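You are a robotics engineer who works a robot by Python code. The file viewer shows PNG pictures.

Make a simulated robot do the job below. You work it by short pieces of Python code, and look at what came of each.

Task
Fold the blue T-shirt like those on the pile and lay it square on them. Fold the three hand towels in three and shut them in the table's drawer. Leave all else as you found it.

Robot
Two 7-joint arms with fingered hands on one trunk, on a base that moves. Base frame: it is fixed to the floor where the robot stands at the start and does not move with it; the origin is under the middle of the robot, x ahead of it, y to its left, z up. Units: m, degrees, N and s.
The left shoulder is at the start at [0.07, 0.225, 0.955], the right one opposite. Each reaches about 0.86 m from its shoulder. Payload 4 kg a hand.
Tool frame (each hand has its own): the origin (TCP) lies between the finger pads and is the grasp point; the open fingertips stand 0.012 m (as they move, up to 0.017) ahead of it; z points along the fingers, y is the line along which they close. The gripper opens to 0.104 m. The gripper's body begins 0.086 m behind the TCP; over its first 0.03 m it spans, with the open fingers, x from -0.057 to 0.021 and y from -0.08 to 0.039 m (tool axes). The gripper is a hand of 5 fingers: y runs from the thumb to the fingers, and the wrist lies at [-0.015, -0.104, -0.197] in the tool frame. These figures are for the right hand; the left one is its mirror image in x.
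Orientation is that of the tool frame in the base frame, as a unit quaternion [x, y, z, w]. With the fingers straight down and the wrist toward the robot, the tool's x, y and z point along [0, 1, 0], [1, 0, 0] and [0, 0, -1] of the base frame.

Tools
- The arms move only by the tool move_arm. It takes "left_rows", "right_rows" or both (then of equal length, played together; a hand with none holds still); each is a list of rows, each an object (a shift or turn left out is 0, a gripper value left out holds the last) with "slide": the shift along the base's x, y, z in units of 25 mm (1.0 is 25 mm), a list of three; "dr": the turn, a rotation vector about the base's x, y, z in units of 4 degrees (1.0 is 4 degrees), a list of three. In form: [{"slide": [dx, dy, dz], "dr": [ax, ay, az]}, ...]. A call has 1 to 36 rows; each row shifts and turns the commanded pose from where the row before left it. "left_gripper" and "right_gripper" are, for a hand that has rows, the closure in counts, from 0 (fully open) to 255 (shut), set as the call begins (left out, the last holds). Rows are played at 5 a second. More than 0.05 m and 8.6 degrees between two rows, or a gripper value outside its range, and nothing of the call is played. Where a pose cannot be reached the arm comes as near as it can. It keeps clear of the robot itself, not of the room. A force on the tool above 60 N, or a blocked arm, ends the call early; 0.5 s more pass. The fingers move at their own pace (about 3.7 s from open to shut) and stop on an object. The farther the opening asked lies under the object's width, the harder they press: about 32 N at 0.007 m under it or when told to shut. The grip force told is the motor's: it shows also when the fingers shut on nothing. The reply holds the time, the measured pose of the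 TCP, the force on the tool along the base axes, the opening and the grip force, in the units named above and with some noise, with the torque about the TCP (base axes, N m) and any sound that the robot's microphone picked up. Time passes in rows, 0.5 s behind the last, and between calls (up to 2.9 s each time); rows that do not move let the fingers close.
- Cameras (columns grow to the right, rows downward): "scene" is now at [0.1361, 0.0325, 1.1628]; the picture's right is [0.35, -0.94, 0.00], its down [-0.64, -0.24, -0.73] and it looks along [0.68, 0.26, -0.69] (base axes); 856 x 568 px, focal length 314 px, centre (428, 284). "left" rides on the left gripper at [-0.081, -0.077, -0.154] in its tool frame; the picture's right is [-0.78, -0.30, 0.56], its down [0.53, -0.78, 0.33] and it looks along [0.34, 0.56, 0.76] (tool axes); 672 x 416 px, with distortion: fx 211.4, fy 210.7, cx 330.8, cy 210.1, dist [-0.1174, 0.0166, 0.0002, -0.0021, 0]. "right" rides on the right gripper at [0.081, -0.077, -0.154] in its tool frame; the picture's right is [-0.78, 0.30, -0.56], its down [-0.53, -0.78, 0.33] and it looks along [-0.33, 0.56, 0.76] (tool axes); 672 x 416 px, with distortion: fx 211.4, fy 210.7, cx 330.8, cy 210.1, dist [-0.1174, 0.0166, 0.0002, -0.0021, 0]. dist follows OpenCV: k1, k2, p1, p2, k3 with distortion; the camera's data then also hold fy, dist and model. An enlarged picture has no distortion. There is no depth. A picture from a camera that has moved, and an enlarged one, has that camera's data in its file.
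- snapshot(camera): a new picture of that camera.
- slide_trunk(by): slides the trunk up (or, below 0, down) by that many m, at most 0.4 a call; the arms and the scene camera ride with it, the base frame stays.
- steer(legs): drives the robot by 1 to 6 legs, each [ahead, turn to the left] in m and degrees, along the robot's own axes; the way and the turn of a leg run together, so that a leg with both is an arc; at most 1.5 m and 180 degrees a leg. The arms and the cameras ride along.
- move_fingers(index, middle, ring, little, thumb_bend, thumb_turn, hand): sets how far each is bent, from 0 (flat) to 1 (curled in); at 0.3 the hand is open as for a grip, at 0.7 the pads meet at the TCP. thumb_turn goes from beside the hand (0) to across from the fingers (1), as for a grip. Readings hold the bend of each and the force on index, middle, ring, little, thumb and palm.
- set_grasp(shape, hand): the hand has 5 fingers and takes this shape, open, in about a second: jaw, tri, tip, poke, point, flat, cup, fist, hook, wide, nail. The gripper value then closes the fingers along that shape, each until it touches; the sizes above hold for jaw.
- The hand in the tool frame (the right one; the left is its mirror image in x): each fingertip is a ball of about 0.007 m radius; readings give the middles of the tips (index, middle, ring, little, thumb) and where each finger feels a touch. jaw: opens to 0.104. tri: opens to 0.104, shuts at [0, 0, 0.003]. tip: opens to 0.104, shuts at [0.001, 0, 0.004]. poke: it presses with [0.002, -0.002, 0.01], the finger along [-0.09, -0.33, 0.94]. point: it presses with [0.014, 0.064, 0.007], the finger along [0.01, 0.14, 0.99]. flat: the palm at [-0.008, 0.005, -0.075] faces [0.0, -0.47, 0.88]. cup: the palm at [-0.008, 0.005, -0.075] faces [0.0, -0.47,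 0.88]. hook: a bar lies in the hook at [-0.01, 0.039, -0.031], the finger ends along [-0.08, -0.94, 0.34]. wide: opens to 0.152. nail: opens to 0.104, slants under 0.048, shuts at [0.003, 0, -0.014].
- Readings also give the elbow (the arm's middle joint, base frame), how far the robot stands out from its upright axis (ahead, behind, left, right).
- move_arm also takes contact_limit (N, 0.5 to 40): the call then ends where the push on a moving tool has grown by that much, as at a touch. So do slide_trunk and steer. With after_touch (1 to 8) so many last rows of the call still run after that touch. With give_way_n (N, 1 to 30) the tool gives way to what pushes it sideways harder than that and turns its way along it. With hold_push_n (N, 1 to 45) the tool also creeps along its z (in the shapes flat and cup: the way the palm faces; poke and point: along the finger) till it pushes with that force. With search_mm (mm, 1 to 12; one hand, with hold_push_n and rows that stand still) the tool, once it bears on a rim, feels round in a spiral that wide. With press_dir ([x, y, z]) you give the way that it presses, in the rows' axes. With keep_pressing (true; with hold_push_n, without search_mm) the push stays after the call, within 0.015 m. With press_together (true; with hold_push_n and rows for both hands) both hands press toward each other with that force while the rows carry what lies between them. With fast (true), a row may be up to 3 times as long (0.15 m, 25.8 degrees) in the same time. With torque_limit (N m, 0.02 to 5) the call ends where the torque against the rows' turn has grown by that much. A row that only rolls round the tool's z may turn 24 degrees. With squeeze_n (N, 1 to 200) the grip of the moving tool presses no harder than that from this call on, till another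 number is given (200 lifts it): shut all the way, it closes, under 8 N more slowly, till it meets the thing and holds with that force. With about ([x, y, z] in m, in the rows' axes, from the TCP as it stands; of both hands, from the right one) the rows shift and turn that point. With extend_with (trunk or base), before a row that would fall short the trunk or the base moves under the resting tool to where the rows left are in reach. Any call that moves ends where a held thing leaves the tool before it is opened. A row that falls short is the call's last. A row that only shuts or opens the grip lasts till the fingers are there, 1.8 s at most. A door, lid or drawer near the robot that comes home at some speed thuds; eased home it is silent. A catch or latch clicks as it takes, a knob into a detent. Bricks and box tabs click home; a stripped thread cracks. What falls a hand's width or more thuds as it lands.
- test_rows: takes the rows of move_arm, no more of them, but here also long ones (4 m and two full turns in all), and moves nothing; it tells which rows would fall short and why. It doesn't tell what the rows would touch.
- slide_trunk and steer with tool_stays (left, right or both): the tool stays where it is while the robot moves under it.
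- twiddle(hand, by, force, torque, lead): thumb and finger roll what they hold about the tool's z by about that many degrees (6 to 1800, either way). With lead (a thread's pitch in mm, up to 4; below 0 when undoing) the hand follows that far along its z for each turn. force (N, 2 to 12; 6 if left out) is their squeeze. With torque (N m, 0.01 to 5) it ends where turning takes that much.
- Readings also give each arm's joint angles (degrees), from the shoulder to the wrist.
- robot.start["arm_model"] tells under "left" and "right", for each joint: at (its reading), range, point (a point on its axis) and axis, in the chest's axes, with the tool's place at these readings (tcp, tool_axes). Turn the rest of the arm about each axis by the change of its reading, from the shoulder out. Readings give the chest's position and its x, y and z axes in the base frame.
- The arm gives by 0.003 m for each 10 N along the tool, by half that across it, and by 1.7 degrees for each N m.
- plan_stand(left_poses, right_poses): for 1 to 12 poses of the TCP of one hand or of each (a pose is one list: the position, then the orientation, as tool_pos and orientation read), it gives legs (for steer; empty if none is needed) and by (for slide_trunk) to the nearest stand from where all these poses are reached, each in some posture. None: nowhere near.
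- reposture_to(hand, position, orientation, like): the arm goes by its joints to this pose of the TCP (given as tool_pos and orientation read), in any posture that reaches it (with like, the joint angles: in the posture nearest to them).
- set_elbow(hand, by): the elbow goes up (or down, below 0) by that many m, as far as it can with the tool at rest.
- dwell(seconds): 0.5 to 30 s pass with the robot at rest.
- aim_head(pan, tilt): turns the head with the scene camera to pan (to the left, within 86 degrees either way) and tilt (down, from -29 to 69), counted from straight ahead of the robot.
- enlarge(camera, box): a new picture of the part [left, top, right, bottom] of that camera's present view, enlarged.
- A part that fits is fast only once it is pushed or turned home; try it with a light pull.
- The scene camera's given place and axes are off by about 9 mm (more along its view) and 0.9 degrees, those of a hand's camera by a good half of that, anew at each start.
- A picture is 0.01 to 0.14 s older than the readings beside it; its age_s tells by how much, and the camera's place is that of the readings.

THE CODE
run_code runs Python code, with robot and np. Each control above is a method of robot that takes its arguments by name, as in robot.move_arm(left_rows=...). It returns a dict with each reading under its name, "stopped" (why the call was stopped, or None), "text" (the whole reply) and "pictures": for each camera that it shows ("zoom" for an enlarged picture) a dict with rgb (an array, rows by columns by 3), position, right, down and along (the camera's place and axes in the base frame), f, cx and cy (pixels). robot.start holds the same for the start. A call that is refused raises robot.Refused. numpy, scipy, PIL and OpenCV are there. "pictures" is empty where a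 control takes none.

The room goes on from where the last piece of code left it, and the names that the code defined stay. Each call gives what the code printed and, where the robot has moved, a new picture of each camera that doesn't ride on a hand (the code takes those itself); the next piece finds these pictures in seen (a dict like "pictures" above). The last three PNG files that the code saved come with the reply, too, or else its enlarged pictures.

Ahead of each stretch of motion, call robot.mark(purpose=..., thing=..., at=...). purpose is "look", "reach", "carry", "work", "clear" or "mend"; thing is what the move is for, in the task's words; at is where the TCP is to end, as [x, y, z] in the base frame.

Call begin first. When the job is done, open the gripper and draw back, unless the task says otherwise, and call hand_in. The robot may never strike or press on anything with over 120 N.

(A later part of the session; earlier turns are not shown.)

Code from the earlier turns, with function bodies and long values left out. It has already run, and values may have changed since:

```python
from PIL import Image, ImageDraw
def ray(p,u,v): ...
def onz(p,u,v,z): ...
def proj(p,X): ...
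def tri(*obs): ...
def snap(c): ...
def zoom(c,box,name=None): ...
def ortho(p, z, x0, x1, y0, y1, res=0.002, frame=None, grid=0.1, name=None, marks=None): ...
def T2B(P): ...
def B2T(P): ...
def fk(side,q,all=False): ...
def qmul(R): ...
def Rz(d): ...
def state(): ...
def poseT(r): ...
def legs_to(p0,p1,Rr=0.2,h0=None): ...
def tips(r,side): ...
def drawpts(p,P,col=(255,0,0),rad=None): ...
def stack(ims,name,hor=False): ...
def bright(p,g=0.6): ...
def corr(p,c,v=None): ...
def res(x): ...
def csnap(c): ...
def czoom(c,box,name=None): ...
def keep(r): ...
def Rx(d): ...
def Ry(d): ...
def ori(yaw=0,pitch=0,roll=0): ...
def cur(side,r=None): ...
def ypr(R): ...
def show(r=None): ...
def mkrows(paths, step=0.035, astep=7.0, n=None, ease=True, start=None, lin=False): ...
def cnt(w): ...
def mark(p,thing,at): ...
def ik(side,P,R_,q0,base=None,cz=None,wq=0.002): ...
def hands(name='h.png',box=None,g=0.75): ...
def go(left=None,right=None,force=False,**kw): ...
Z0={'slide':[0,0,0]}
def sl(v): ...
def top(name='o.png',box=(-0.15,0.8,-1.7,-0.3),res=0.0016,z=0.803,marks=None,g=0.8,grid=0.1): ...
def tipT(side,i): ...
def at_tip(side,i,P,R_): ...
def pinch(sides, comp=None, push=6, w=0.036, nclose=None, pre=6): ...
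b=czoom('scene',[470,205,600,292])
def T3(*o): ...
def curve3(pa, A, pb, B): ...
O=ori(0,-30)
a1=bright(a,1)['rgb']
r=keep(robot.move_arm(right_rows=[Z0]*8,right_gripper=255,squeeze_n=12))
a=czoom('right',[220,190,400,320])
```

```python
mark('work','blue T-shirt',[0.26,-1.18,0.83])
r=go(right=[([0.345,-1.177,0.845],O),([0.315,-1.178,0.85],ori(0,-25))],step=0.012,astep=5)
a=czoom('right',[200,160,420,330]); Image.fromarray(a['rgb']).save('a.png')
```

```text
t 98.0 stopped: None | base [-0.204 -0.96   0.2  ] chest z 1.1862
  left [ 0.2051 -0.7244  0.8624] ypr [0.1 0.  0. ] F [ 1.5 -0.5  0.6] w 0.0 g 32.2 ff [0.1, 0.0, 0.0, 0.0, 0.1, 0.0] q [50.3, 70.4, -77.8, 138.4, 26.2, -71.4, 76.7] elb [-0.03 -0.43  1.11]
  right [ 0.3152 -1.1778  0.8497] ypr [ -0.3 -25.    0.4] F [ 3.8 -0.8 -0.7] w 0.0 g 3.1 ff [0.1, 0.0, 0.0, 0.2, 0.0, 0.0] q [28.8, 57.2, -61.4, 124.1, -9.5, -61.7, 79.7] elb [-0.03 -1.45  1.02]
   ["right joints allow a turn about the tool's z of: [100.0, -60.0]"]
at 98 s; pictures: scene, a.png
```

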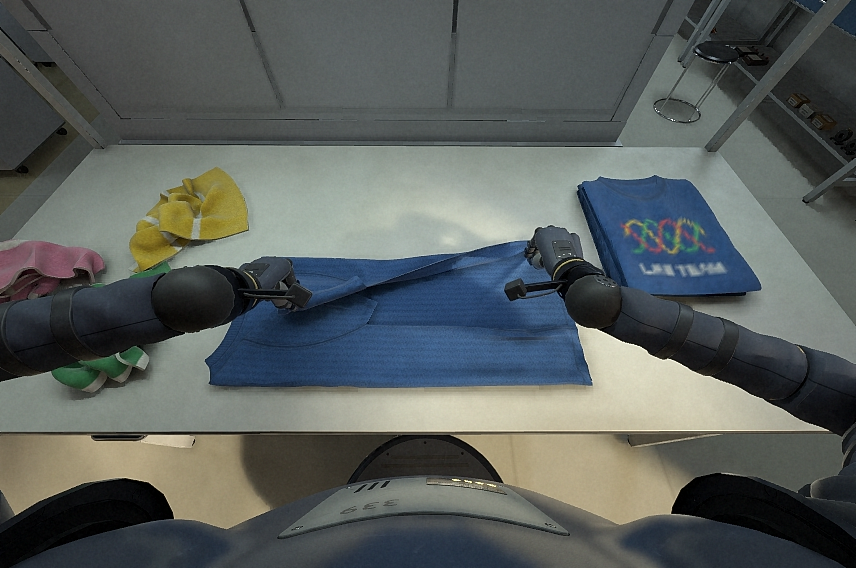

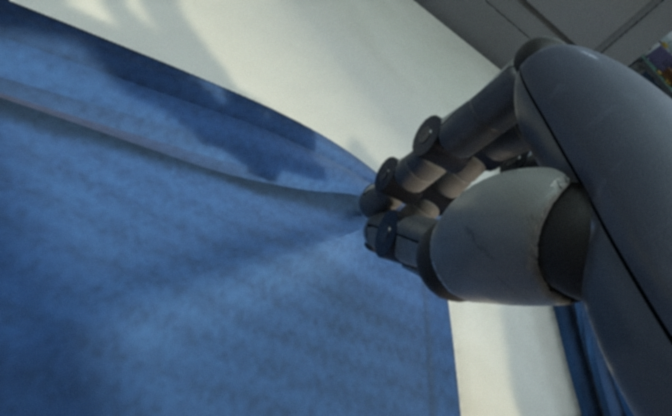

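```python
mark('mend','blue T-shirt',[0.39,-1.222,0.813])
r=go(right=[([0.335,-1.21,0.855],ori(0,-10)),([0.349,-1.222,0.84],ori()),([0.349,-1.222,0.819],ori())],rg=cnt(0.02),step=0.015,astep=5,quiet=True)
r=keep(robot.move_arm(right_rows=[Z0]*5,hold_push_n=4)); show()
a1=czoom('right',[220,190,400,320])['rgb']
n=13
r=keep(robot.move_arm(right_rows=[sl([0.037/n,0,0])]*n+[Z0]*2,hold_push_n=4,right_gripper=cnt(0.094))); show()
print(B2T(tips(r,'right')).round(4))
a=czoom('right',[220,170,400,320]); stack([a1,a['rgb']],'a.png',hor=True)
```

```text
t 101.5 stopped: None | base [-0.204 -0.96   0.2  ] chest z 1.1864
  left [ 0.205  -0.7244  0.8624] ypr [0.1 0.  0. ] F [ 1.4 -0.5  0.6] w 0.0 g 32.3 ff [0.0, 0.0, 0.1, 0.0, 0.0, 0.1] q [50.3, 70.4, -77.9, 138.3, 26.2, -71.4, 76.7] elb [-0.03 -0.43  1.11]
  right [ 0.3494 -1.2223  0.8171] ypr [ 0.1 -0.2  0.1] F [2.4 0.3 1.7] w 0.0196 g 0.0 ff [0.1, 0.1, 0.0, 0.0, 0.1, 0.1] q [44.6, 55.4, -63.1, 106.3, 33.7, -60.9, 55.0] elb [ 0.02 -1.45  1.05]
   ["right joints allow a turn about the tool's z of: [130.0, -200.0]"]
t 104.8 stopped: None | base [-0.204 -0.96   0.2  ] chest z 1.1864
  left [ 0.2046 -0.7242  0.8625] ypr [0.1 0.  0. ] F [ 1.7 -0.5  0.6] w 0.0 g 32.3 ff [0.0, 0.1, 0.0, 0.0, 0.0, 0.1] q [50.3, 70.4, -77.9, 138.3, 26.2, -71.4, 76.7] elb [-0.03 -0.43  1.11]
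  right [ 0.3861 -1.2224  0.8114] ypr [ 0.1  0.1 -0.1] F [-3.   0.7  4.3] w 0.0932 g 0.1 ff [0.1, 0.5, 0.1, 0.0, 0.0, 0.0] q [47.2, 50.5, -63.0, 97.4, 36.0, -59.3, 50.1] elb [ 0.04 -1.43  1.04]
   ["right joints allow a turn about the tool's z of: [170.0, -140.0]"]
[[ 0.4401 -1.2159  0.8062]
 [ 0.4399 -1.2332  0.8074]
 [ 0.4413 -1.2494  0.8104]
 [ 0.4375 -1.2646  0.8285]
 [ 0.3311 -1.222   0.8088]]
at 105 s; pictures: scene, a.png
```

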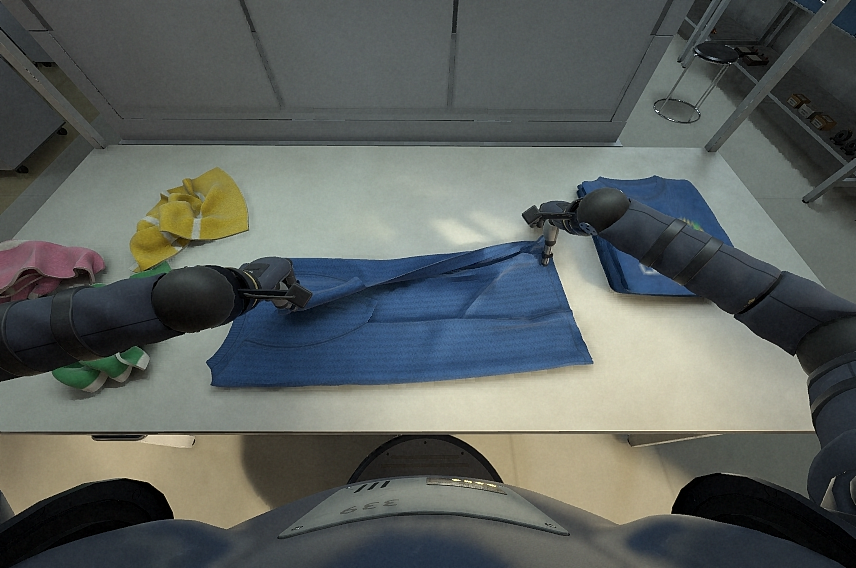

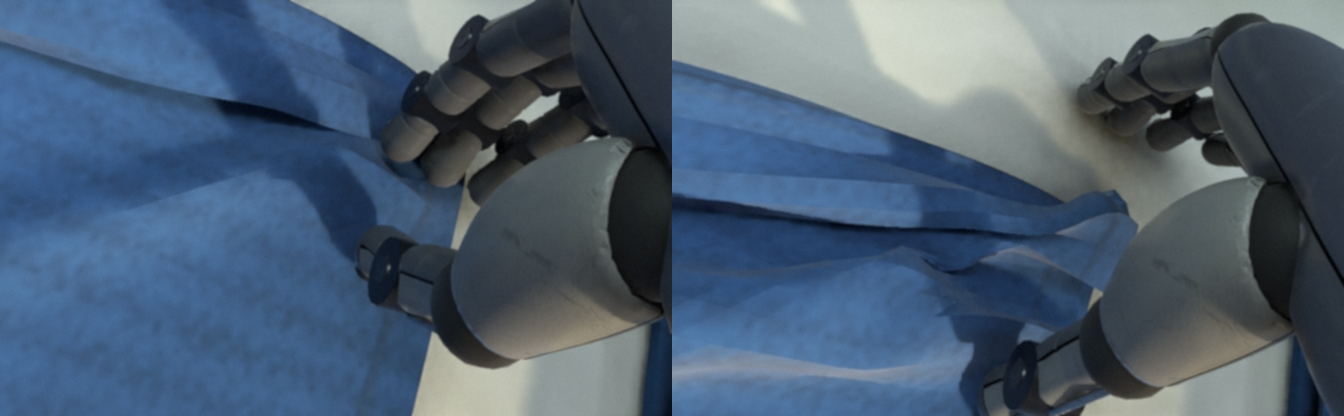

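```python
show()
top('o2.png',box=(-0.02,0.5,-1.35,-0.5),res=0.001,z=0.808)
a=czoom('right',[190,190,400,380]); Image.fromarray(a['rgb']).resize((1008,624),Image.LANCZOS).save('a.png')
b=czoom('scene',[440,215,620,335]); Image.fromarray(bright(b,0.7)['rgb']).save('b.png')
```

```text
t 104.8 stopped: None | base [-0.204 -0.96   0.2  ] chest z 1.1864
  left [ 0.2046 -0.7242  0.8625] ypr [0.1 0.  0. ] F [ 1.7 -0.5  0.6] w 0.0 g 32.3 ff [0.0, 0.1, 0.0, 0.0, 0.0, 0.1] q [50.3, 70.4, -77.9, 138.3, 26.2, -71.4, 76.7] elb [-0.03 -0.43  1.11]
  right [ 0.3861 -1.2224  0.8114] ypr [ 0.1  0.1 -0.1] F [-3.   0.7  4.3] w 0.0932 g 0.1 ff [0.1, 0.5, 0.1, 0.0, 0.0, 0.0] q [47.2, 50.5, -63.0, 97.4, 36.0, -59.3, 50.1] elb [ 0.04 -1.43  1.04]
   ["right joints allow a turn about the tool's z of: [170.0, -140.0]"]
at 105 s; pictures: o2.png, a.png, b.png
```

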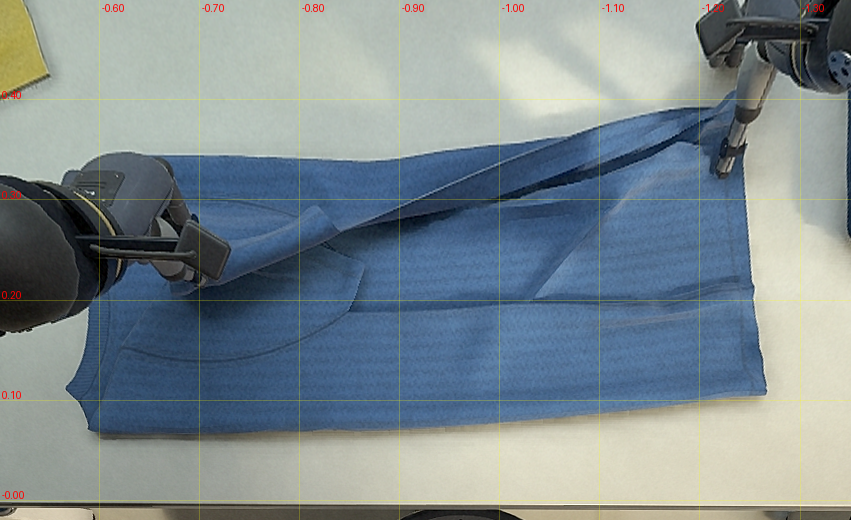

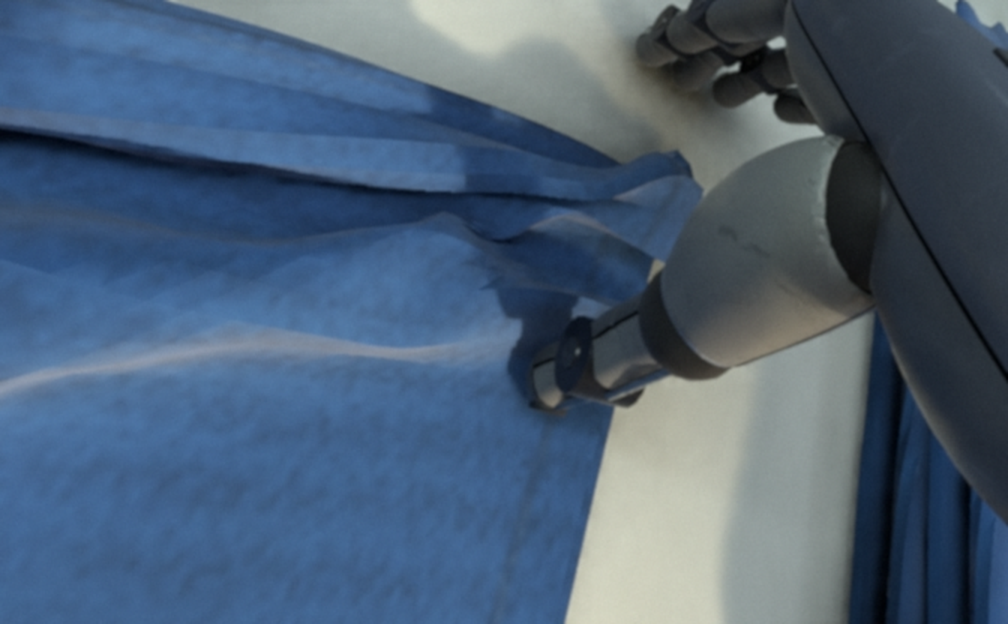

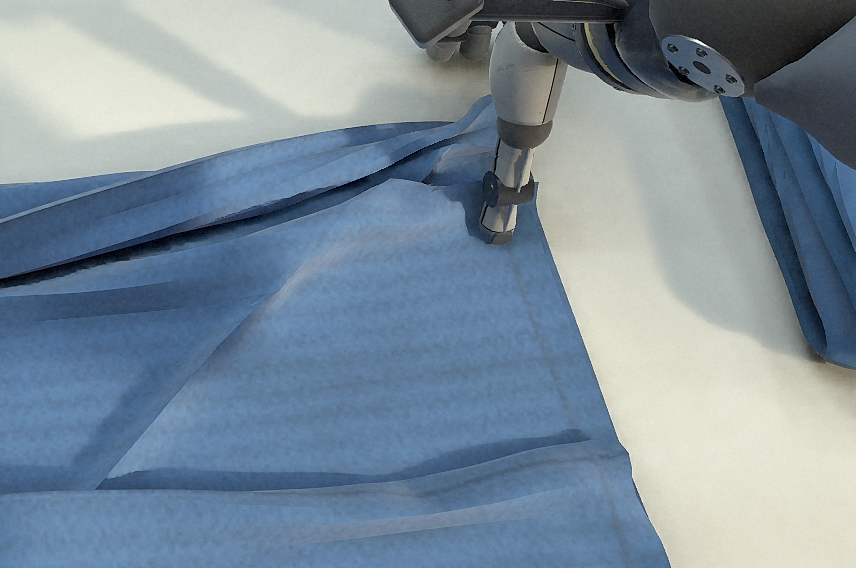

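```python
mark('mend','blue T-shirt',[0.385,-1.222,0.815])
r=go(right=[([0.388,-1.222,0.85],ori())],step=0.015,quiet=True)
r=go(right=[([0.398,-1.221,0.852],ori())],rg=cnt(0.046),n=9,ease=False,quiet=True)
a=czoom('right',[220,190,400,320]); b=czoom('scene',[490,210,590,277])
Image.fromarray(a['rgb']).save('a.png'); Image.fromarray(bright(b,0.7)['rgb']).save('b.png')
show(); print(B2T(tips(r,'right')).round(4))
```

```text
t 108.3 stopped: None | base [-0.204 -0.96   0.2  ] chest z 1.1864
  left [ 0.205  -0.7244  0.8624] ypr [0.1 0.  0. ] F [ 1.3 -0.5  1. ] w 0.0 g 32.8 ff [0.1, 0.1, 0.0, 0.0, 0.0, 0.0] q [50.3, 70.4, -77.9, 138.4, 26.2, -71.4, 76.7] elb [-0.03 -0.43  1.11]
  right [ 0.3981 -1.2215  0.8525] ypr [ 0.1 -0.   0.2] F [0.3 0.4 0.3] w 0.0456 g 0.0 ff [0.1, 0.0, 0.0, 0.1, 0.0, 0.0] q [51.2, 50.5, -61.0, 98.3, 40.0, -63.8, 47.5] elb [ 0.05 -1.43  1.05]
   ["right joints allow a turn about the tool's z of: [160.0, -140.0]"]
[[ 0.4285 -1.2156  0.8479]
 [ 0.4282 -1.2327  0.8489]
 [ 0.4292 -1.2486  0.8518]
 [ 0.4311 -1.2646  0.8644]
 [ 0.3668 -1.2212  0.8497]]
at 108 s; pictures: scene, a.png, b.png
```

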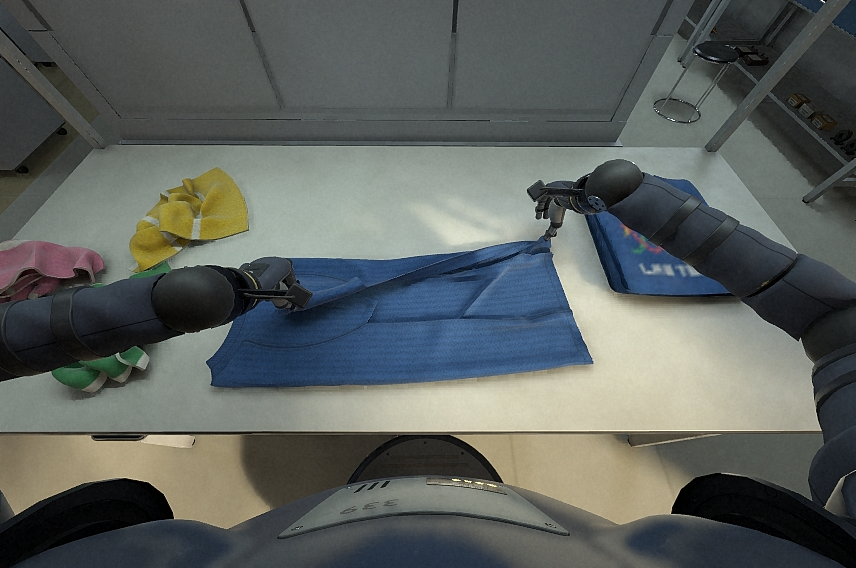

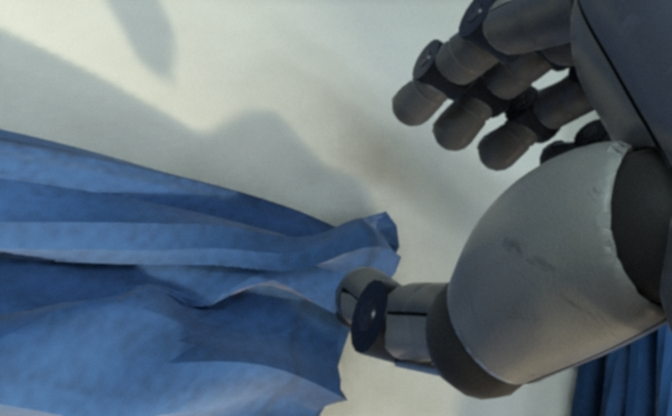

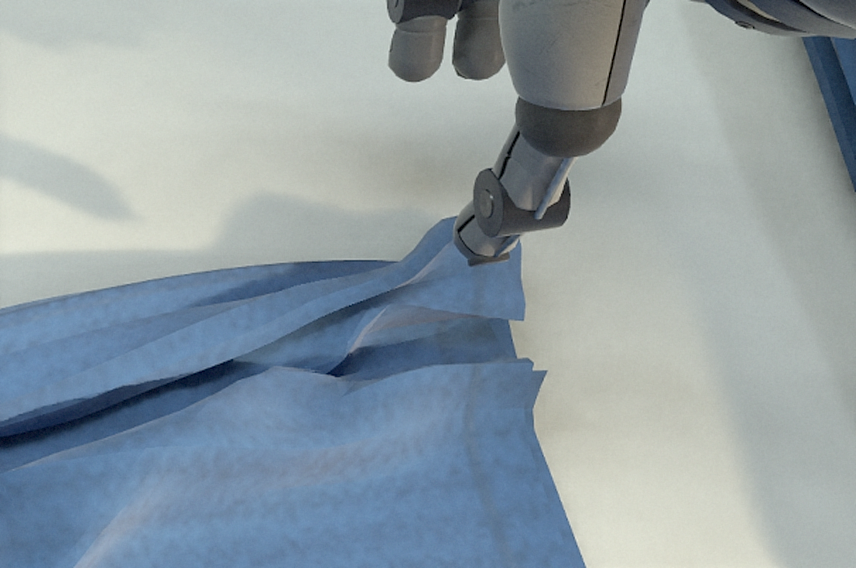

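```python
print(T3((b,448,218),(a,385,213)),T3((b,386,307),(a,255,287)),T3((b,277,367),(a,145,286)))
r=go(right=[([0.401,-1.218,0.819],ori())],step=0.015,quiet=True)
r=keep(robot.move_arm(right_rows=[Z0]*6,hold_push_n=6)); print(B2T(tips(r,'right')).round(4))
r=keep(robot.move_arm(right_rows=[Z0]*2+[sl([-0.002,0,0])]*8+[Z0]*3,hold_push_n=6,right_gripper=255,squeeze_n=16)); show(); print(r['right_fingertips'])
a=czoom('right',[220,190,400,320]); Image.fromarray(a['rgb']).save('a.png')
```

```text
(array([ 0.4   , -1.231 ,  0.8179]), [0.0023, 0.0023]) (array([ 0.3563, -1.1976,  0.8333]), [0.0015, 0.0015]) (array([ 0.3469, -1.1725,  0.8207]), [0.0005, 0.0005])
[[ 0.4317 -1.2119  0.8096]
 [ 0.4314 -1.229   0.8107]
 [ 0.4324 -1.2449  0.8138]
 [ 0.4343 -1.2608  0.8265]
 [ 0.3701 -1.2175  0.8116]]
t 115.7 stopped: None | base [-0.204 -0.96   0.2  ] chest z 1.1864
  left [ 0.2049 -0.7242  0.8625] ypr [ 0.1 -0.1 -0.1] F [ 1.3 -0.5  1. ] w 0.0 g 31.9 ff [0.0, 0.1, 0.1, 0.1, 0.0, 0.0] q [50.3, 70.4, -77.9, 138.3, 26.2, -71.4, 76.7] elb [-0.03 -0.43  1.11]
  right [ 0.3869 -1.2179  0.8145] ypr [ 0.1 -0.3 -0.4] F [ 6.6 -1.6  6.5] w 0.0 g 16.0 ff [0.0, 0.0, 0.0, 0.0, 0.1, 0.0] q [46.6, 49.8, -61.7, 98.0, 34.7, -60.7, 50.1] elb [ 0.04 -1.43  1.04]
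   ["right joints allow a turn about the tool's z of: [170.0, -140.0]"]
[[0.003, 0.0046, 0.004], [-0.0096, 0.0058, 0.0031], [-0.0269, 0.0, -0.0004], [-0.0434, 0.0022, -0.0119], [-0.0017, -0.0097, 0.003]]
at 116 s; pictures: scene, a.png
```

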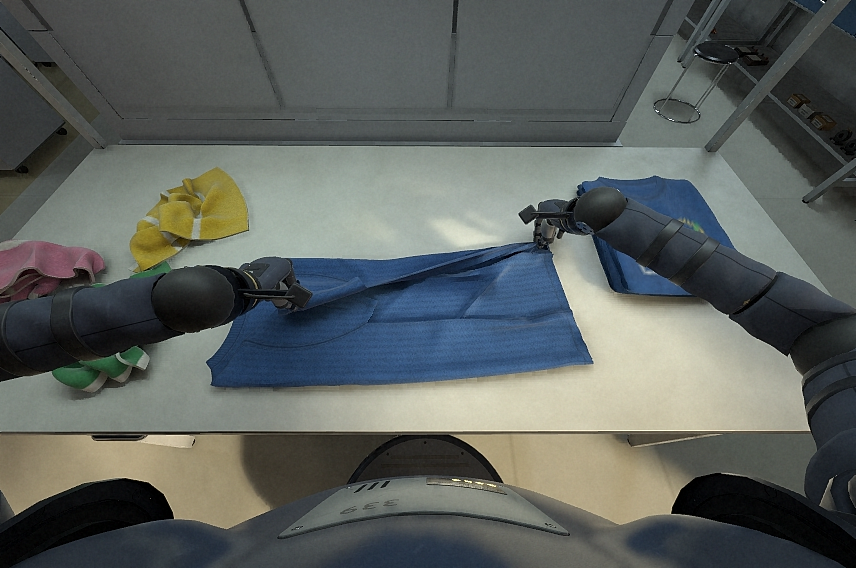

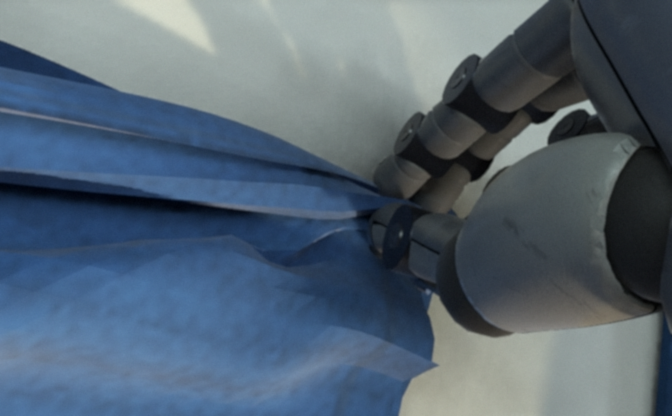

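```python
mark('mend','blue T-shirt',[0.435,-1.22,0.84])
r=go(right=[([0.392,-1.218,0.835],ori()),([0.435,-1.22,0.842],ori())],step=0.01); print(r['right_fingertips'])
top('o2.png',box=(-0.02,0.55,-1.35,-0.5),res=0.001,z=0.808)
a=czoom('right',[190,190,400,380]); Image.fromarray(a['rgb']).save('a.png')
```

```text
t 117.9 stopped: None | base [-0.204 -0.96   0.2  ] chest z 1.1864
  left [ 0.2048 -0.7245  0.8625] ypr [0.1 0.  0. ] F [ 1.2 -1.4  1.6] w 0.0 g 31.8 ff [0.0, 0.1, 0.0, 0.1, 0.0, 0.0] q [50.3, 70.4, -77.9, 138.3, 26.2, -71.4, 76.7] elb [-0.03 -0.43  1.11]
  right [ 0.4336 -1.2202  0.8385] ypr [0.1 0.3 0.1] F [ 0.4 -0.   0.6] w 0.0 g 13.6 ff [0.1, 0.0, 0.1, 0.0, 0.0, 0.0] q [52.3, 44.8, -60.3, 88.3, 40.5, -61.5, 42.6] elb [ 0.07 -1.41  1.04]
   ["right joints allow a turn about the tool's z of: [130.0, -100.0]"]
[[0.003, 0.0014, 0.0033], [-0.0097, 0.0007, 0.0021], [-0.0269, 0.0, -0.0004], [-0.0434, 0.0022, -0.0119], [-0.0001, -0.0058, 0.0023]]
at 119 s; pictures: scene, o2.png, a.png
```

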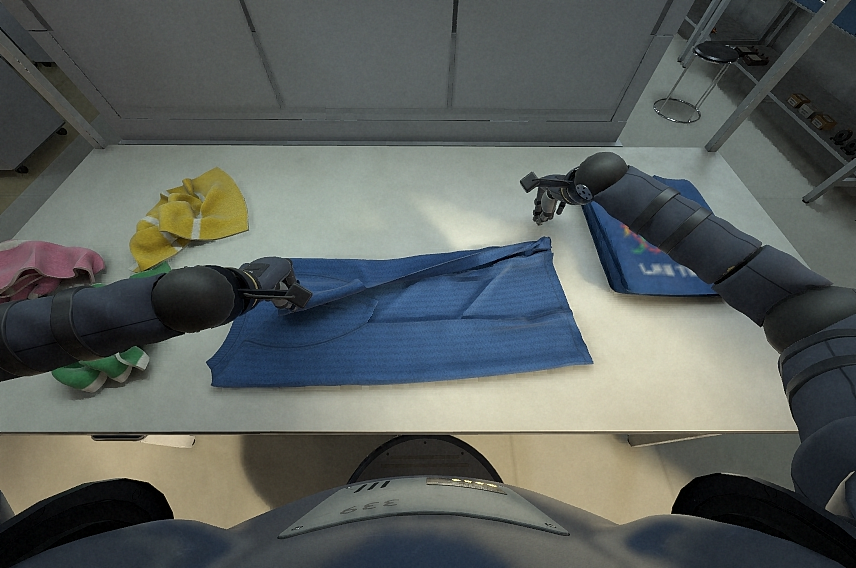

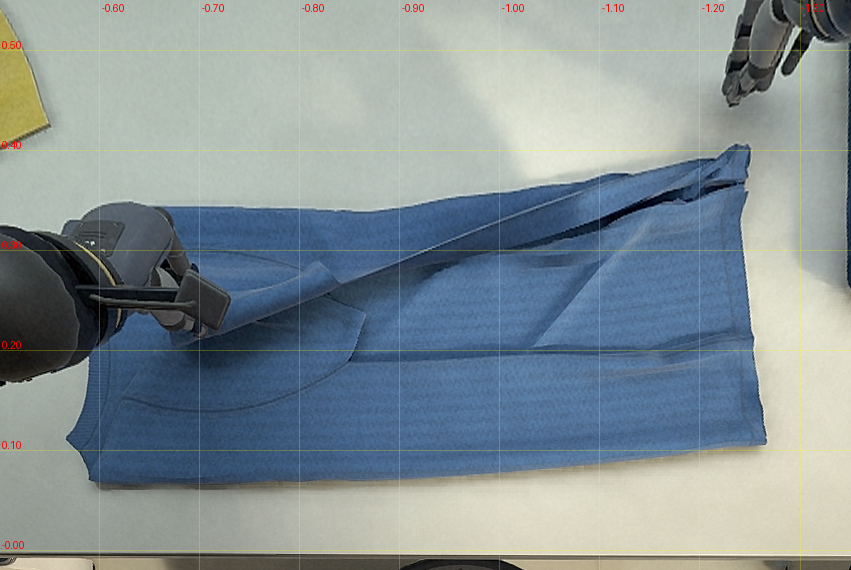

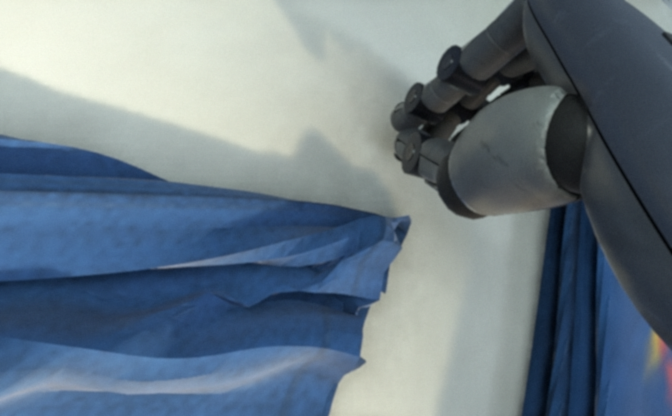

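```python
a=czoom('right',[300,255,375,325]); Image.fromarray(bright(a,0.8)['rgb']).resize((1008,624),Image.LANCZOS).save('a.png')
b=czoom('scene',[505,225,575,272]); Image.fromarray(bright(b,0.7)['rgb']).save('b.png')
uv=proj(csnap('left'),T2B([0.39,-1.235,0.81])); print(uv)
c=czoom('left',[max(0,uv[0]-45),max(0,uv[1]-30),min(672,uv[0]+45),uv[1]+30]); Image.fromarray(bright(c,0.6)['rgb']).save('c.png')
```

```text
[1207.52866352 -660.69701177]
Traceback (most recent call last):
  File "code47", line 5, in <module>
    c=czoom('left',[max(0,uv[0]-45),max(0,uv[1]-30),min(672,uv[0]+45),uv[1]+30]); Image.fromarray(bright(c,0.6)['rgb']).save('c.png')
  File "code12", line 3, in czoom
    def czoom(c,box,name=None): return corr(zoom(c,box,name),c)
                                            ~~~~^^^^^^^^^^^^
  File "code2", line 31, in zoom
    p=robot.enlarge(camera=c,box=[int(b) for b in box])['pictures']['zoom']
      ~~~~~~~~~~~~~^^^^^^^^^^^^^^^^^^^^^^^^^^^^^^^^^^^^
Refused: 1162 is not a number from 0 to 672
at 119 s; pictures: a.png, b.png
```

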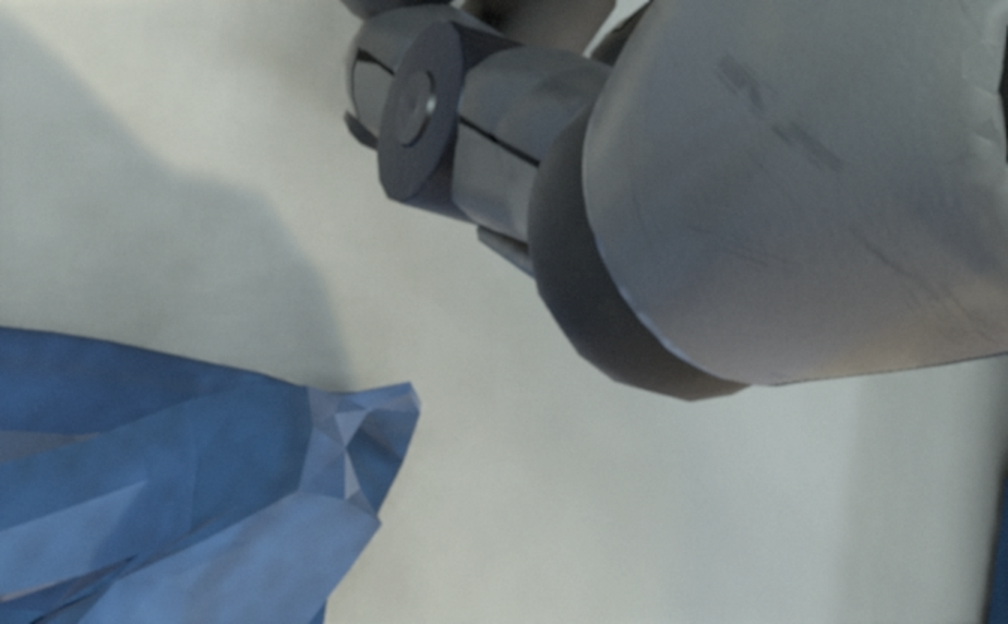

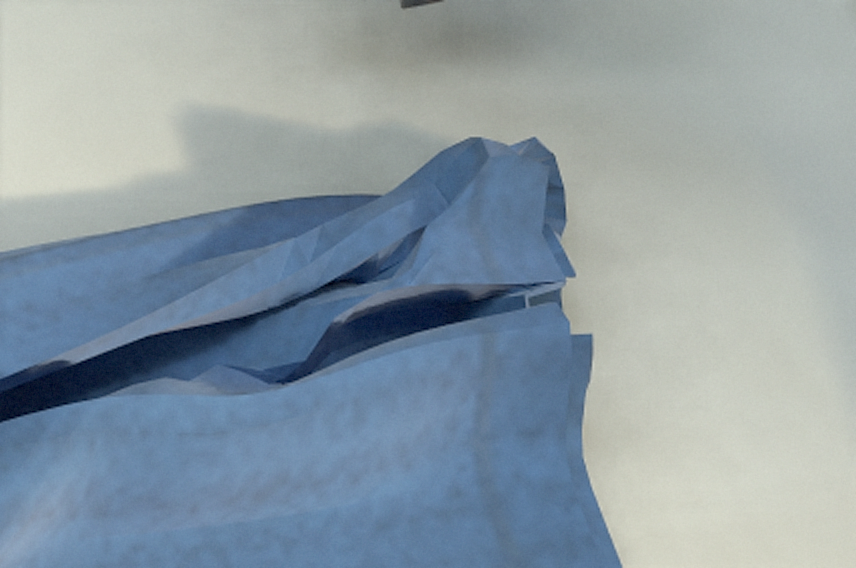

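```python
mark('mend','blue T-shirt',[0.08,-1.235,0.82])
O=ori(0,20)
r=go(right=[([0.38,-1.225,0.87],ori(0,4)),([0.14,-1.228,0.865],O),([0.118,-1.23,0.828],O)],rg=cnt(0.03),step=0.03,quiet=True)
r=keep(robot.move_arm(right_rows=[Z0]*5,hold_push_n=4,press_dir=[0,0,-1])); print(B2T(tips(r,'right')).round(4))
r=keep(robot.move_arm(right_rows=[sl([-0.006,0.0012,0])]*8,hold_push_n=4,press_dir=[0,0,-1])); show()
top('o2.png',box=(-0.02,0.55,-1.35,-0.5),res=0.001,z=0.808)
b=czoom('scene',[470,220,600,306]); Image.fromarray(bright(b,0.7)['rgb']).save('b.png')
```

```text
[[ 0.1373 -1.2246  0.815 ]
 [ 0.1367 -1.2411  0.8165]
 [ 0.1381 -1.2574  0.8178]
 [ 0.1449 -1.2721  0.831 ]
 [ 0.0939 -1.2301  0.8314]]
t 124.6 stopped: None | base [-0.204 -0.96   0.2  ] chest z 1.1866
  left [ 0.205  -0.7244  0.8624] ypr [0.1 0.  0. ] F [ 1.1 -1.6  1.4] w 0.0 g 31.9 ff [0.0, 0.0, 0.0, 0.0, 0.0, 0.1] q [50.3, 70.4, -77.9, 138.3, 26.1, -71.4, 76.7] elb [-0.03 -0.43  1.11]
  right [ 0.0825 -1.2233  0.8234] ypr [-0.4 19.9 -0.3] F [ 2.8 -0.8  1.6] w 0.0288 g 0.1 ff [0.0, 0.1, 0.0, 0.0, 0.0, 0.0] q [28.2, 78.9, -64.7, 144.0, 37.9, -72.2, 70.7] elb [-0.08 -1.51  1.12]
   ['right hand out of reach, approached as far as the arm can: row 6 (row 6: joint 4 at its end (1 is at the shoulder); short by 0.001 m and 0.0 degrees)', "right joints allow a turn about the tool's z of: [0.0, -240.0]"]
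at 125 s; pictures: scene, o2.png, b.png
```

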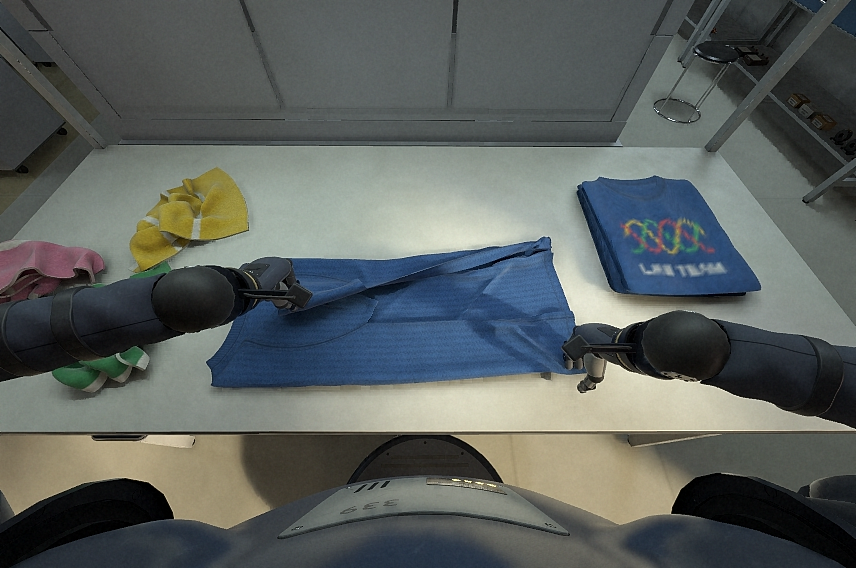

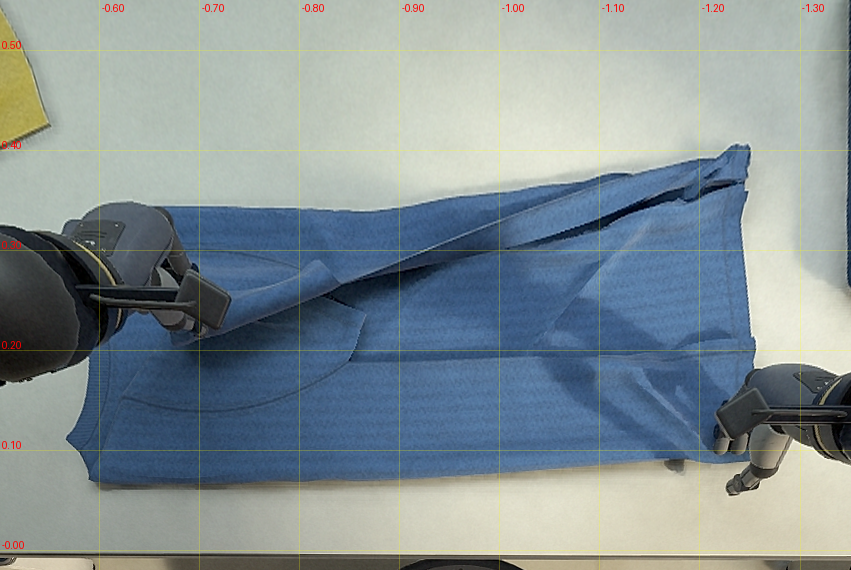

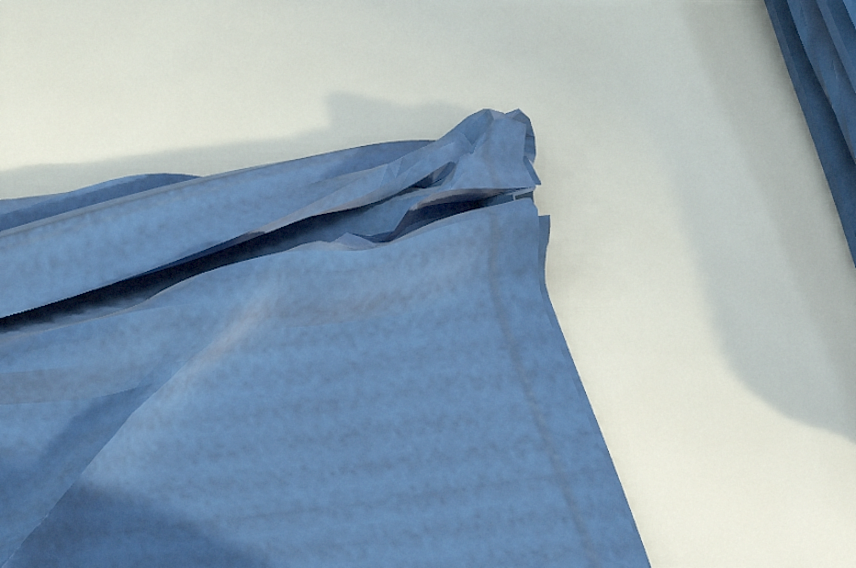

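```python
mark('mend','blue T-shirt',[0.42,-1.227,0.82])
O=ori(0,15)
r=go(right=[([0.10,-1.224,0.865],ori(0,22)),([0.34,-1.226,0.875],O),at_tip('right',0,[0.386,-1.221,0.818],O)],step=0.03,quiet=True)
r=keep(robot.move_arm(right_rows=[Z0]*7,hold_push_n=8,press_dir=[0,0,-1])); print(B2T(tips(r,'right')).round(4),r['right_contact_force'])
r=keep(robot.move_arm(right_rows=[sl([0.005,0,0])]*8+[Z0]*2,hold_push_n=8,press_dir=[0,0,-1])); show();print(B2T(tips(r,'right')).round(4))
top('o2.png',box=(-0.02,0.55,-1.35,-0.5),res=0.001,z=0.808)
a=czoom('right',[220,190,400,320]); Image.fromarray(a['rgb']).save('a.png')
```

```text
Traceback (most recent call last):
  File "code49", line 4, in <module>
    r=go(right=[([0.10,-1.224,0.865],ori(0,22)),([0.34,-1.226,0.875],O),at_tip('right',0,[0.386,-1.221,0.818],O)],step=0.03,quiet=True)
  File "code15", line 10, in go
    raise RuntimeError('NOT MOVED: '+t)
RuntimeError: NOT MOVED: right hand would fall short: row 1 (row 1: joint 4 at its end (1 is at the shoulder); short by 0.016 m and 1.0 degrees; another posture of the arm reaches the last pose; with extend_with the robot looks for a place from which the rows are in reach)
right fingertips at the last pose, as now bent (base frame): [[1.288, -0.639, 0.819], [1.294, -0.655, 0.819], [1.301, -0.669, 0.822], [1.311, -0.682, 0.834], [1.25, -0.659, 0.832]]
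at 125 s; pictures: scene
```

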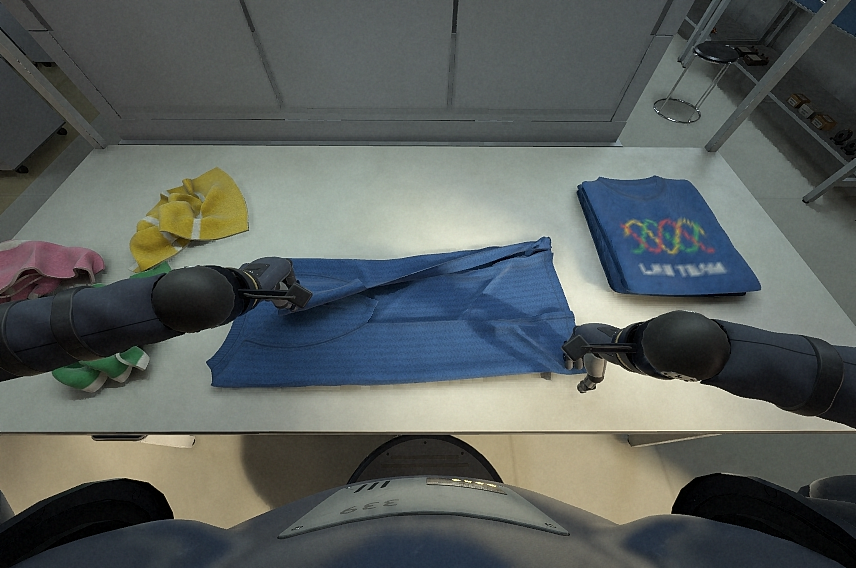

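```python
mark('mend','blue T-shirt',[0.42,-1.227,0.82])
O=ori(0,15)
r=go(right=[([0.084,-1.228,0.848],ori(0,34)),([0.13,-1.228,0.872],ori(0,30)),([0.34,-1.226,0.875],O),at_tip('right',0,[0.386,-1.221,0.818],O)],step=0.03,quiet=True)
r=keep(robot.move_arm(right_rows=[Z0]*7,hold_push_n=8,press_dir=[0,0,-1])); print(B2T(tips(r,'right')).round(4),r['right_contact_force'])
r=keep(robot.move_arm(right_rows=[sl([0.005,0,0])]*8+[Z0]*2,hold_push_n=8,press_dir=[0,0,-1])); show();print(B2T(tips(r,'right')).round(4))
top('o2.png',box=(-0.02,0.55,-1.35,-0.5),res=0.001,z=0.808)
a=czoom('right',[220,190,400,320]); Image.fromarray(a['rgb']).save('a.png')
```

```text
[[ 0.3848 -1.2197  0.8116]
 [ 0.385  -1.2367  0.8121]
 [ 0.3864 -1.253   0.8133]
 [ 0.3922 -1.2678  0.8269]
 [ 0.3411 -1.2262  0.8236]] [0.5, -0.1, 2.9]
t 132.0 stopped: None | base [-0.204 -0.96   0.2  ] chest z 1.1863
  left [ 0.2043 -0.7242  0.8631] ypr [ 0.1 -0.1 -0.1] F [ 2.  -1.5  0.7] w 0.0 g 32.5 ff [0.1, 0.0, 0.0, 0.1, 0.0, 0.1] q [50.3, 70.4, -77.8, 138.3, 26.2, -71.4, 76.7] elb [-0.03 -0.43  1.11]
  right [ 0.4033 -1.2253  0.818 ] ypr [ 0.3 15.1  0.3] F [-3.9 -0.5  8.1] w 0.03 g 0.0 ff [0.0, 0.1, 0.0, 0.1, 0.0, 0.0] q [53.1, 41.4, -58.2, 81.3, 51.1, -72.2, 33.7] elb [ 0.08 -1.39  1.04]
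   ["right joints allow a turn about the tool's z of: [110.0, -80.0]"]
[[ 0.4236 -1.2191  0.8085]
 [ 0.4234 -1.2358  0.8092]
 [ 0.4248 -1.2521  0.8104]
 [ 0.4306 -1.2669  0.824 ]
 [ 0.3795 -1.2254  0.8206]]
at 133 s; pictures: scene, o2.png, a.png
```

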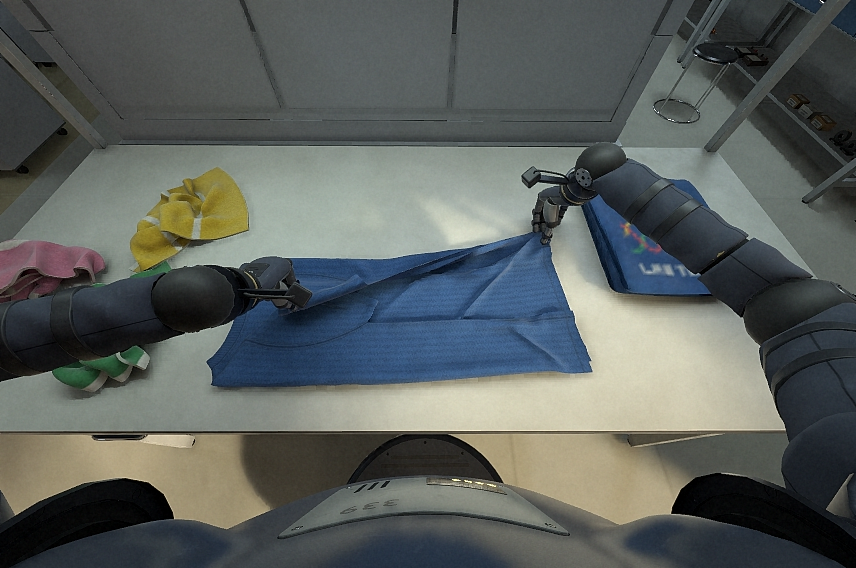

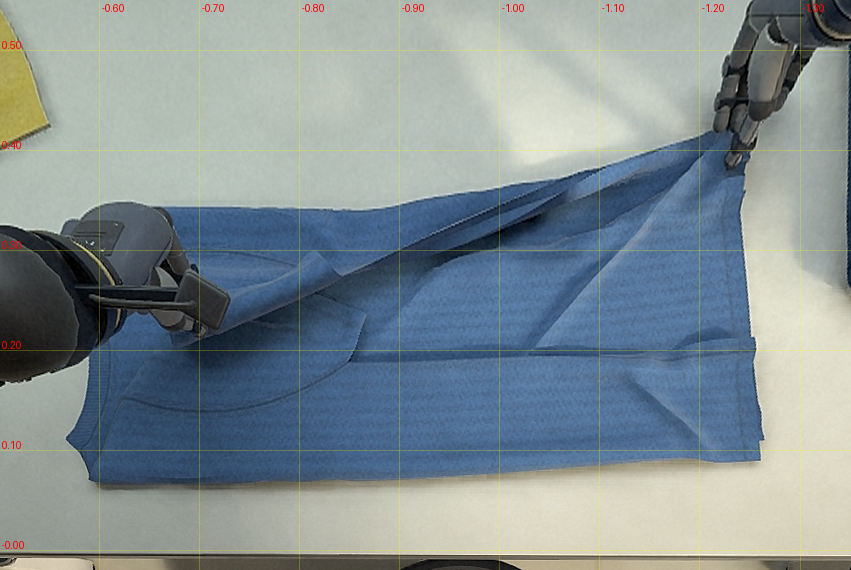

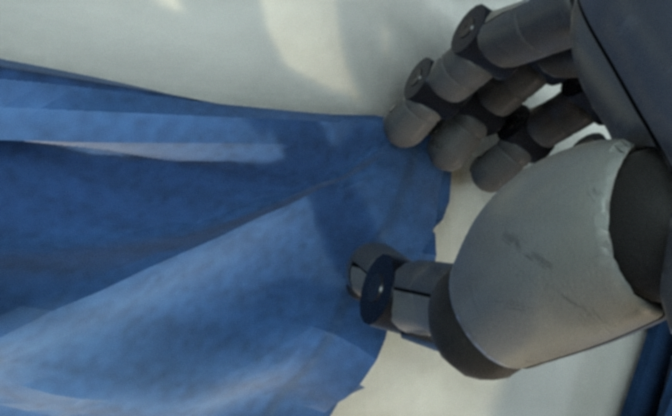

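```python
r=keep(robot.move_arm(right_rows=[sl([0.005,0,0])]*6+[Z0]*1,hold_push_n=8,press_dir=[0,0,-1])); show();print(B2T(tips(r,'right')).round(4))
top('o2.png',box=(-0.02,0.55,-1.35,-0.5),res=0.001,z=0.808)
a=czoom('right',[200,190,410,350]); Image.fromarray(a['rgb']).save('a.png')
b=czoom('scene',[470,205,600,292]); Image.fromarray(bright(b,0.7)['rgb']).save('b.png')
```

```text
t 134.5 stopped: None | base [-0.204 -0.96   0.2  ] chest z 1.1863
  left [ 0.2045 -0.724   0.863 ] ypr [ 0.1 -0.1 -0.1] F [ 1.8 -1.2  0.6] w 0.0 g 32.3 ff [0.0, 0.0, 0.0, 0.0, 0.0, 0.1] q [50.3, 70.4, -77.8, 138.4, 26.3, -71.4, 76.6] elb [-0.03 -0.43  1.11]
  right [ 0.4344 -1.2248  0.8167] ypr [ 0.3 15.   0.4] F [-2.2  0.3  5.7] w 0.0291 g 0.0 ff [4.7, 0.0, 0.0, 0.0, 0.1, 0.0] q [55.9, 36.8, -58.1, 72.0, 51.5, -70.8, 29.1] elb [ 0.1  -1.37  1.04]
   ["right joints allow a turn about the tool's z of: [90.0, -70.0]"]
[[ 0.4531 -1.2191  0.8079]
 [ 0.4545 -1.2354  0.8079]
 [ 0.4559 -1.2517  0.8091]
 [ 0.4617 -1.2665  0.8227]
 [ 0.4105 -1.2249  0.8193]]
at 135 s; pictures: scene, o2.png, a.png, b.png
```

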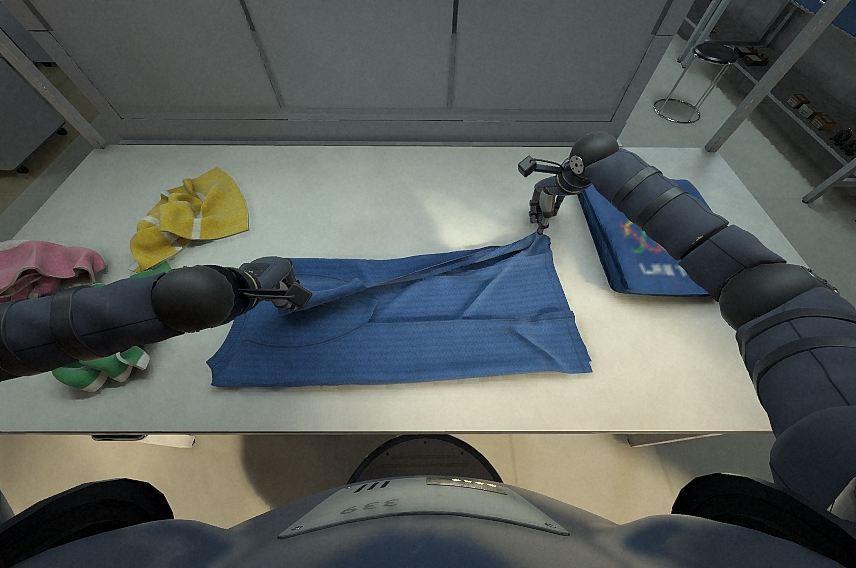

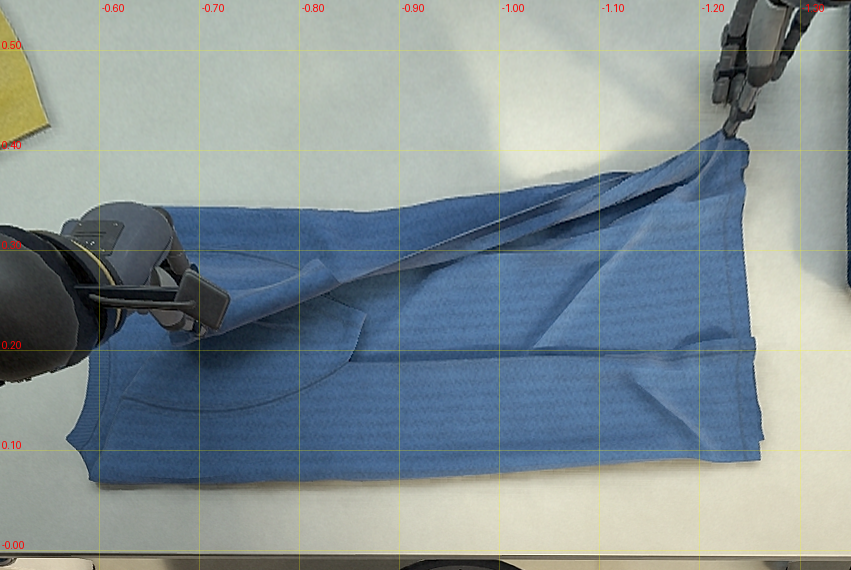

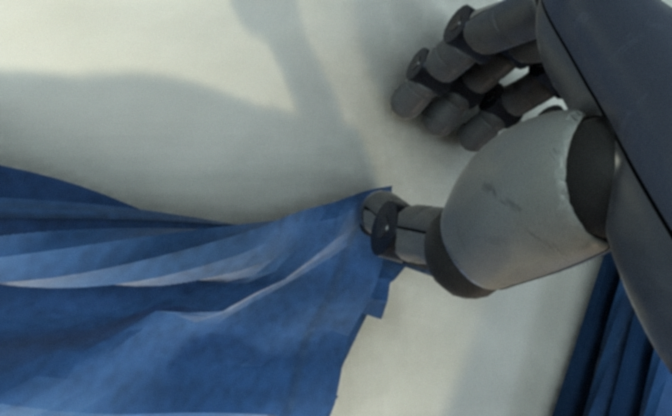

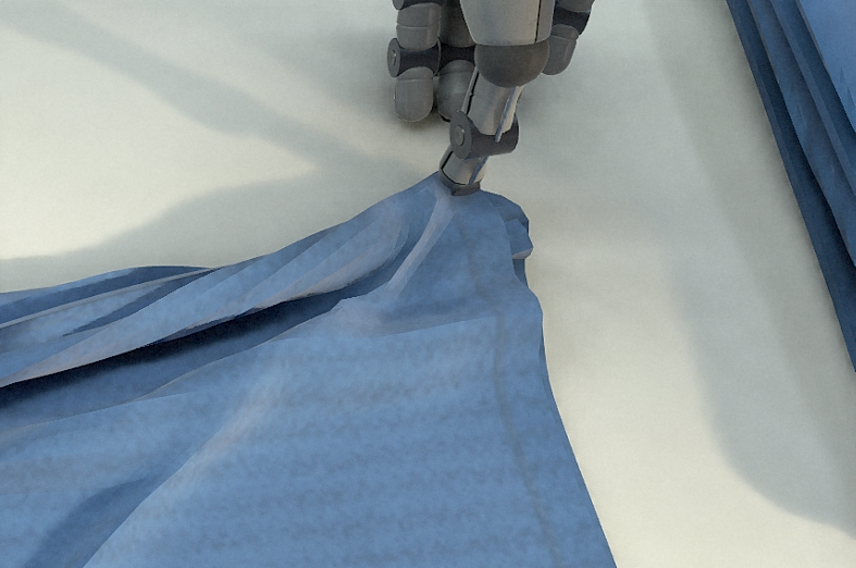

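```python
mark('mend','blue T-shirt',[0.362,-1.18,0.815])
r=go(right=[([0.432,-1.222,0.85],ori(0,12)),([0.366,-1.182,0.862],ori())],rg=cnt(0.062),step=0.015,still=2)
print(B2T(tips(r,'right')).round(4))
top('o2.png',box=(0.15,0.5,-1.35,-0.9),res=0.0006,z=0.812,grid=0.05)
a=czoom('right',[200,190,410,350]); Image.fromarray(a['rgb']).save('a.png')
ortho(a,0.812,0.28,0.46,-1.28,-1.08,0.0003,frame=T2B,name='b.png',grid=0.02);
```

```text
t 136.8 stopped: None | base [-0.204 -0.96   0.2  ] chest z 1.1863
  left [ 0.2053 -0.7241  0.8626] ypr [0.1 0.  0. ] F [ 1.5 -2.2  0.8] w 0.0 g 32.2 ff [0.0, 0.1, 0.1, 0.0, 0.1, 0.0] q [50.4, 70.4, -77.8, 138.4, 26.3, -71.4, 76.6] elb [-0.03 -0.43  1.11]
  right [ 0.3657 -1.1822  0.8595] ypr [-0.3  0.3 -0.2] F [ 2.8 -1.   0. ] w 0.0638 g 0.0 ff [0.1, 0.0, 0.0, 0.0, 0.0, 0.0] q [46.4, 47.7, -56.6, 106.9, 34.3, -72.9, 52.4] elb [ 0.05 -1.42  1.03]
   ["right joints allow a turn about the tool's z of: [130.0, -200.0]"]
[[ 0.4039 -1.1767  0.8551]
 [ 0.4039 -1.194   0.8554]
 [ 0.405  -1.2095  0.8597]
 [ 0.4061 -1.2245  0.8716]
 [ 0.3266 -1.1813  0.8567]]
at 137 s; pictures: scene, o2.png, a.png, b.png
```

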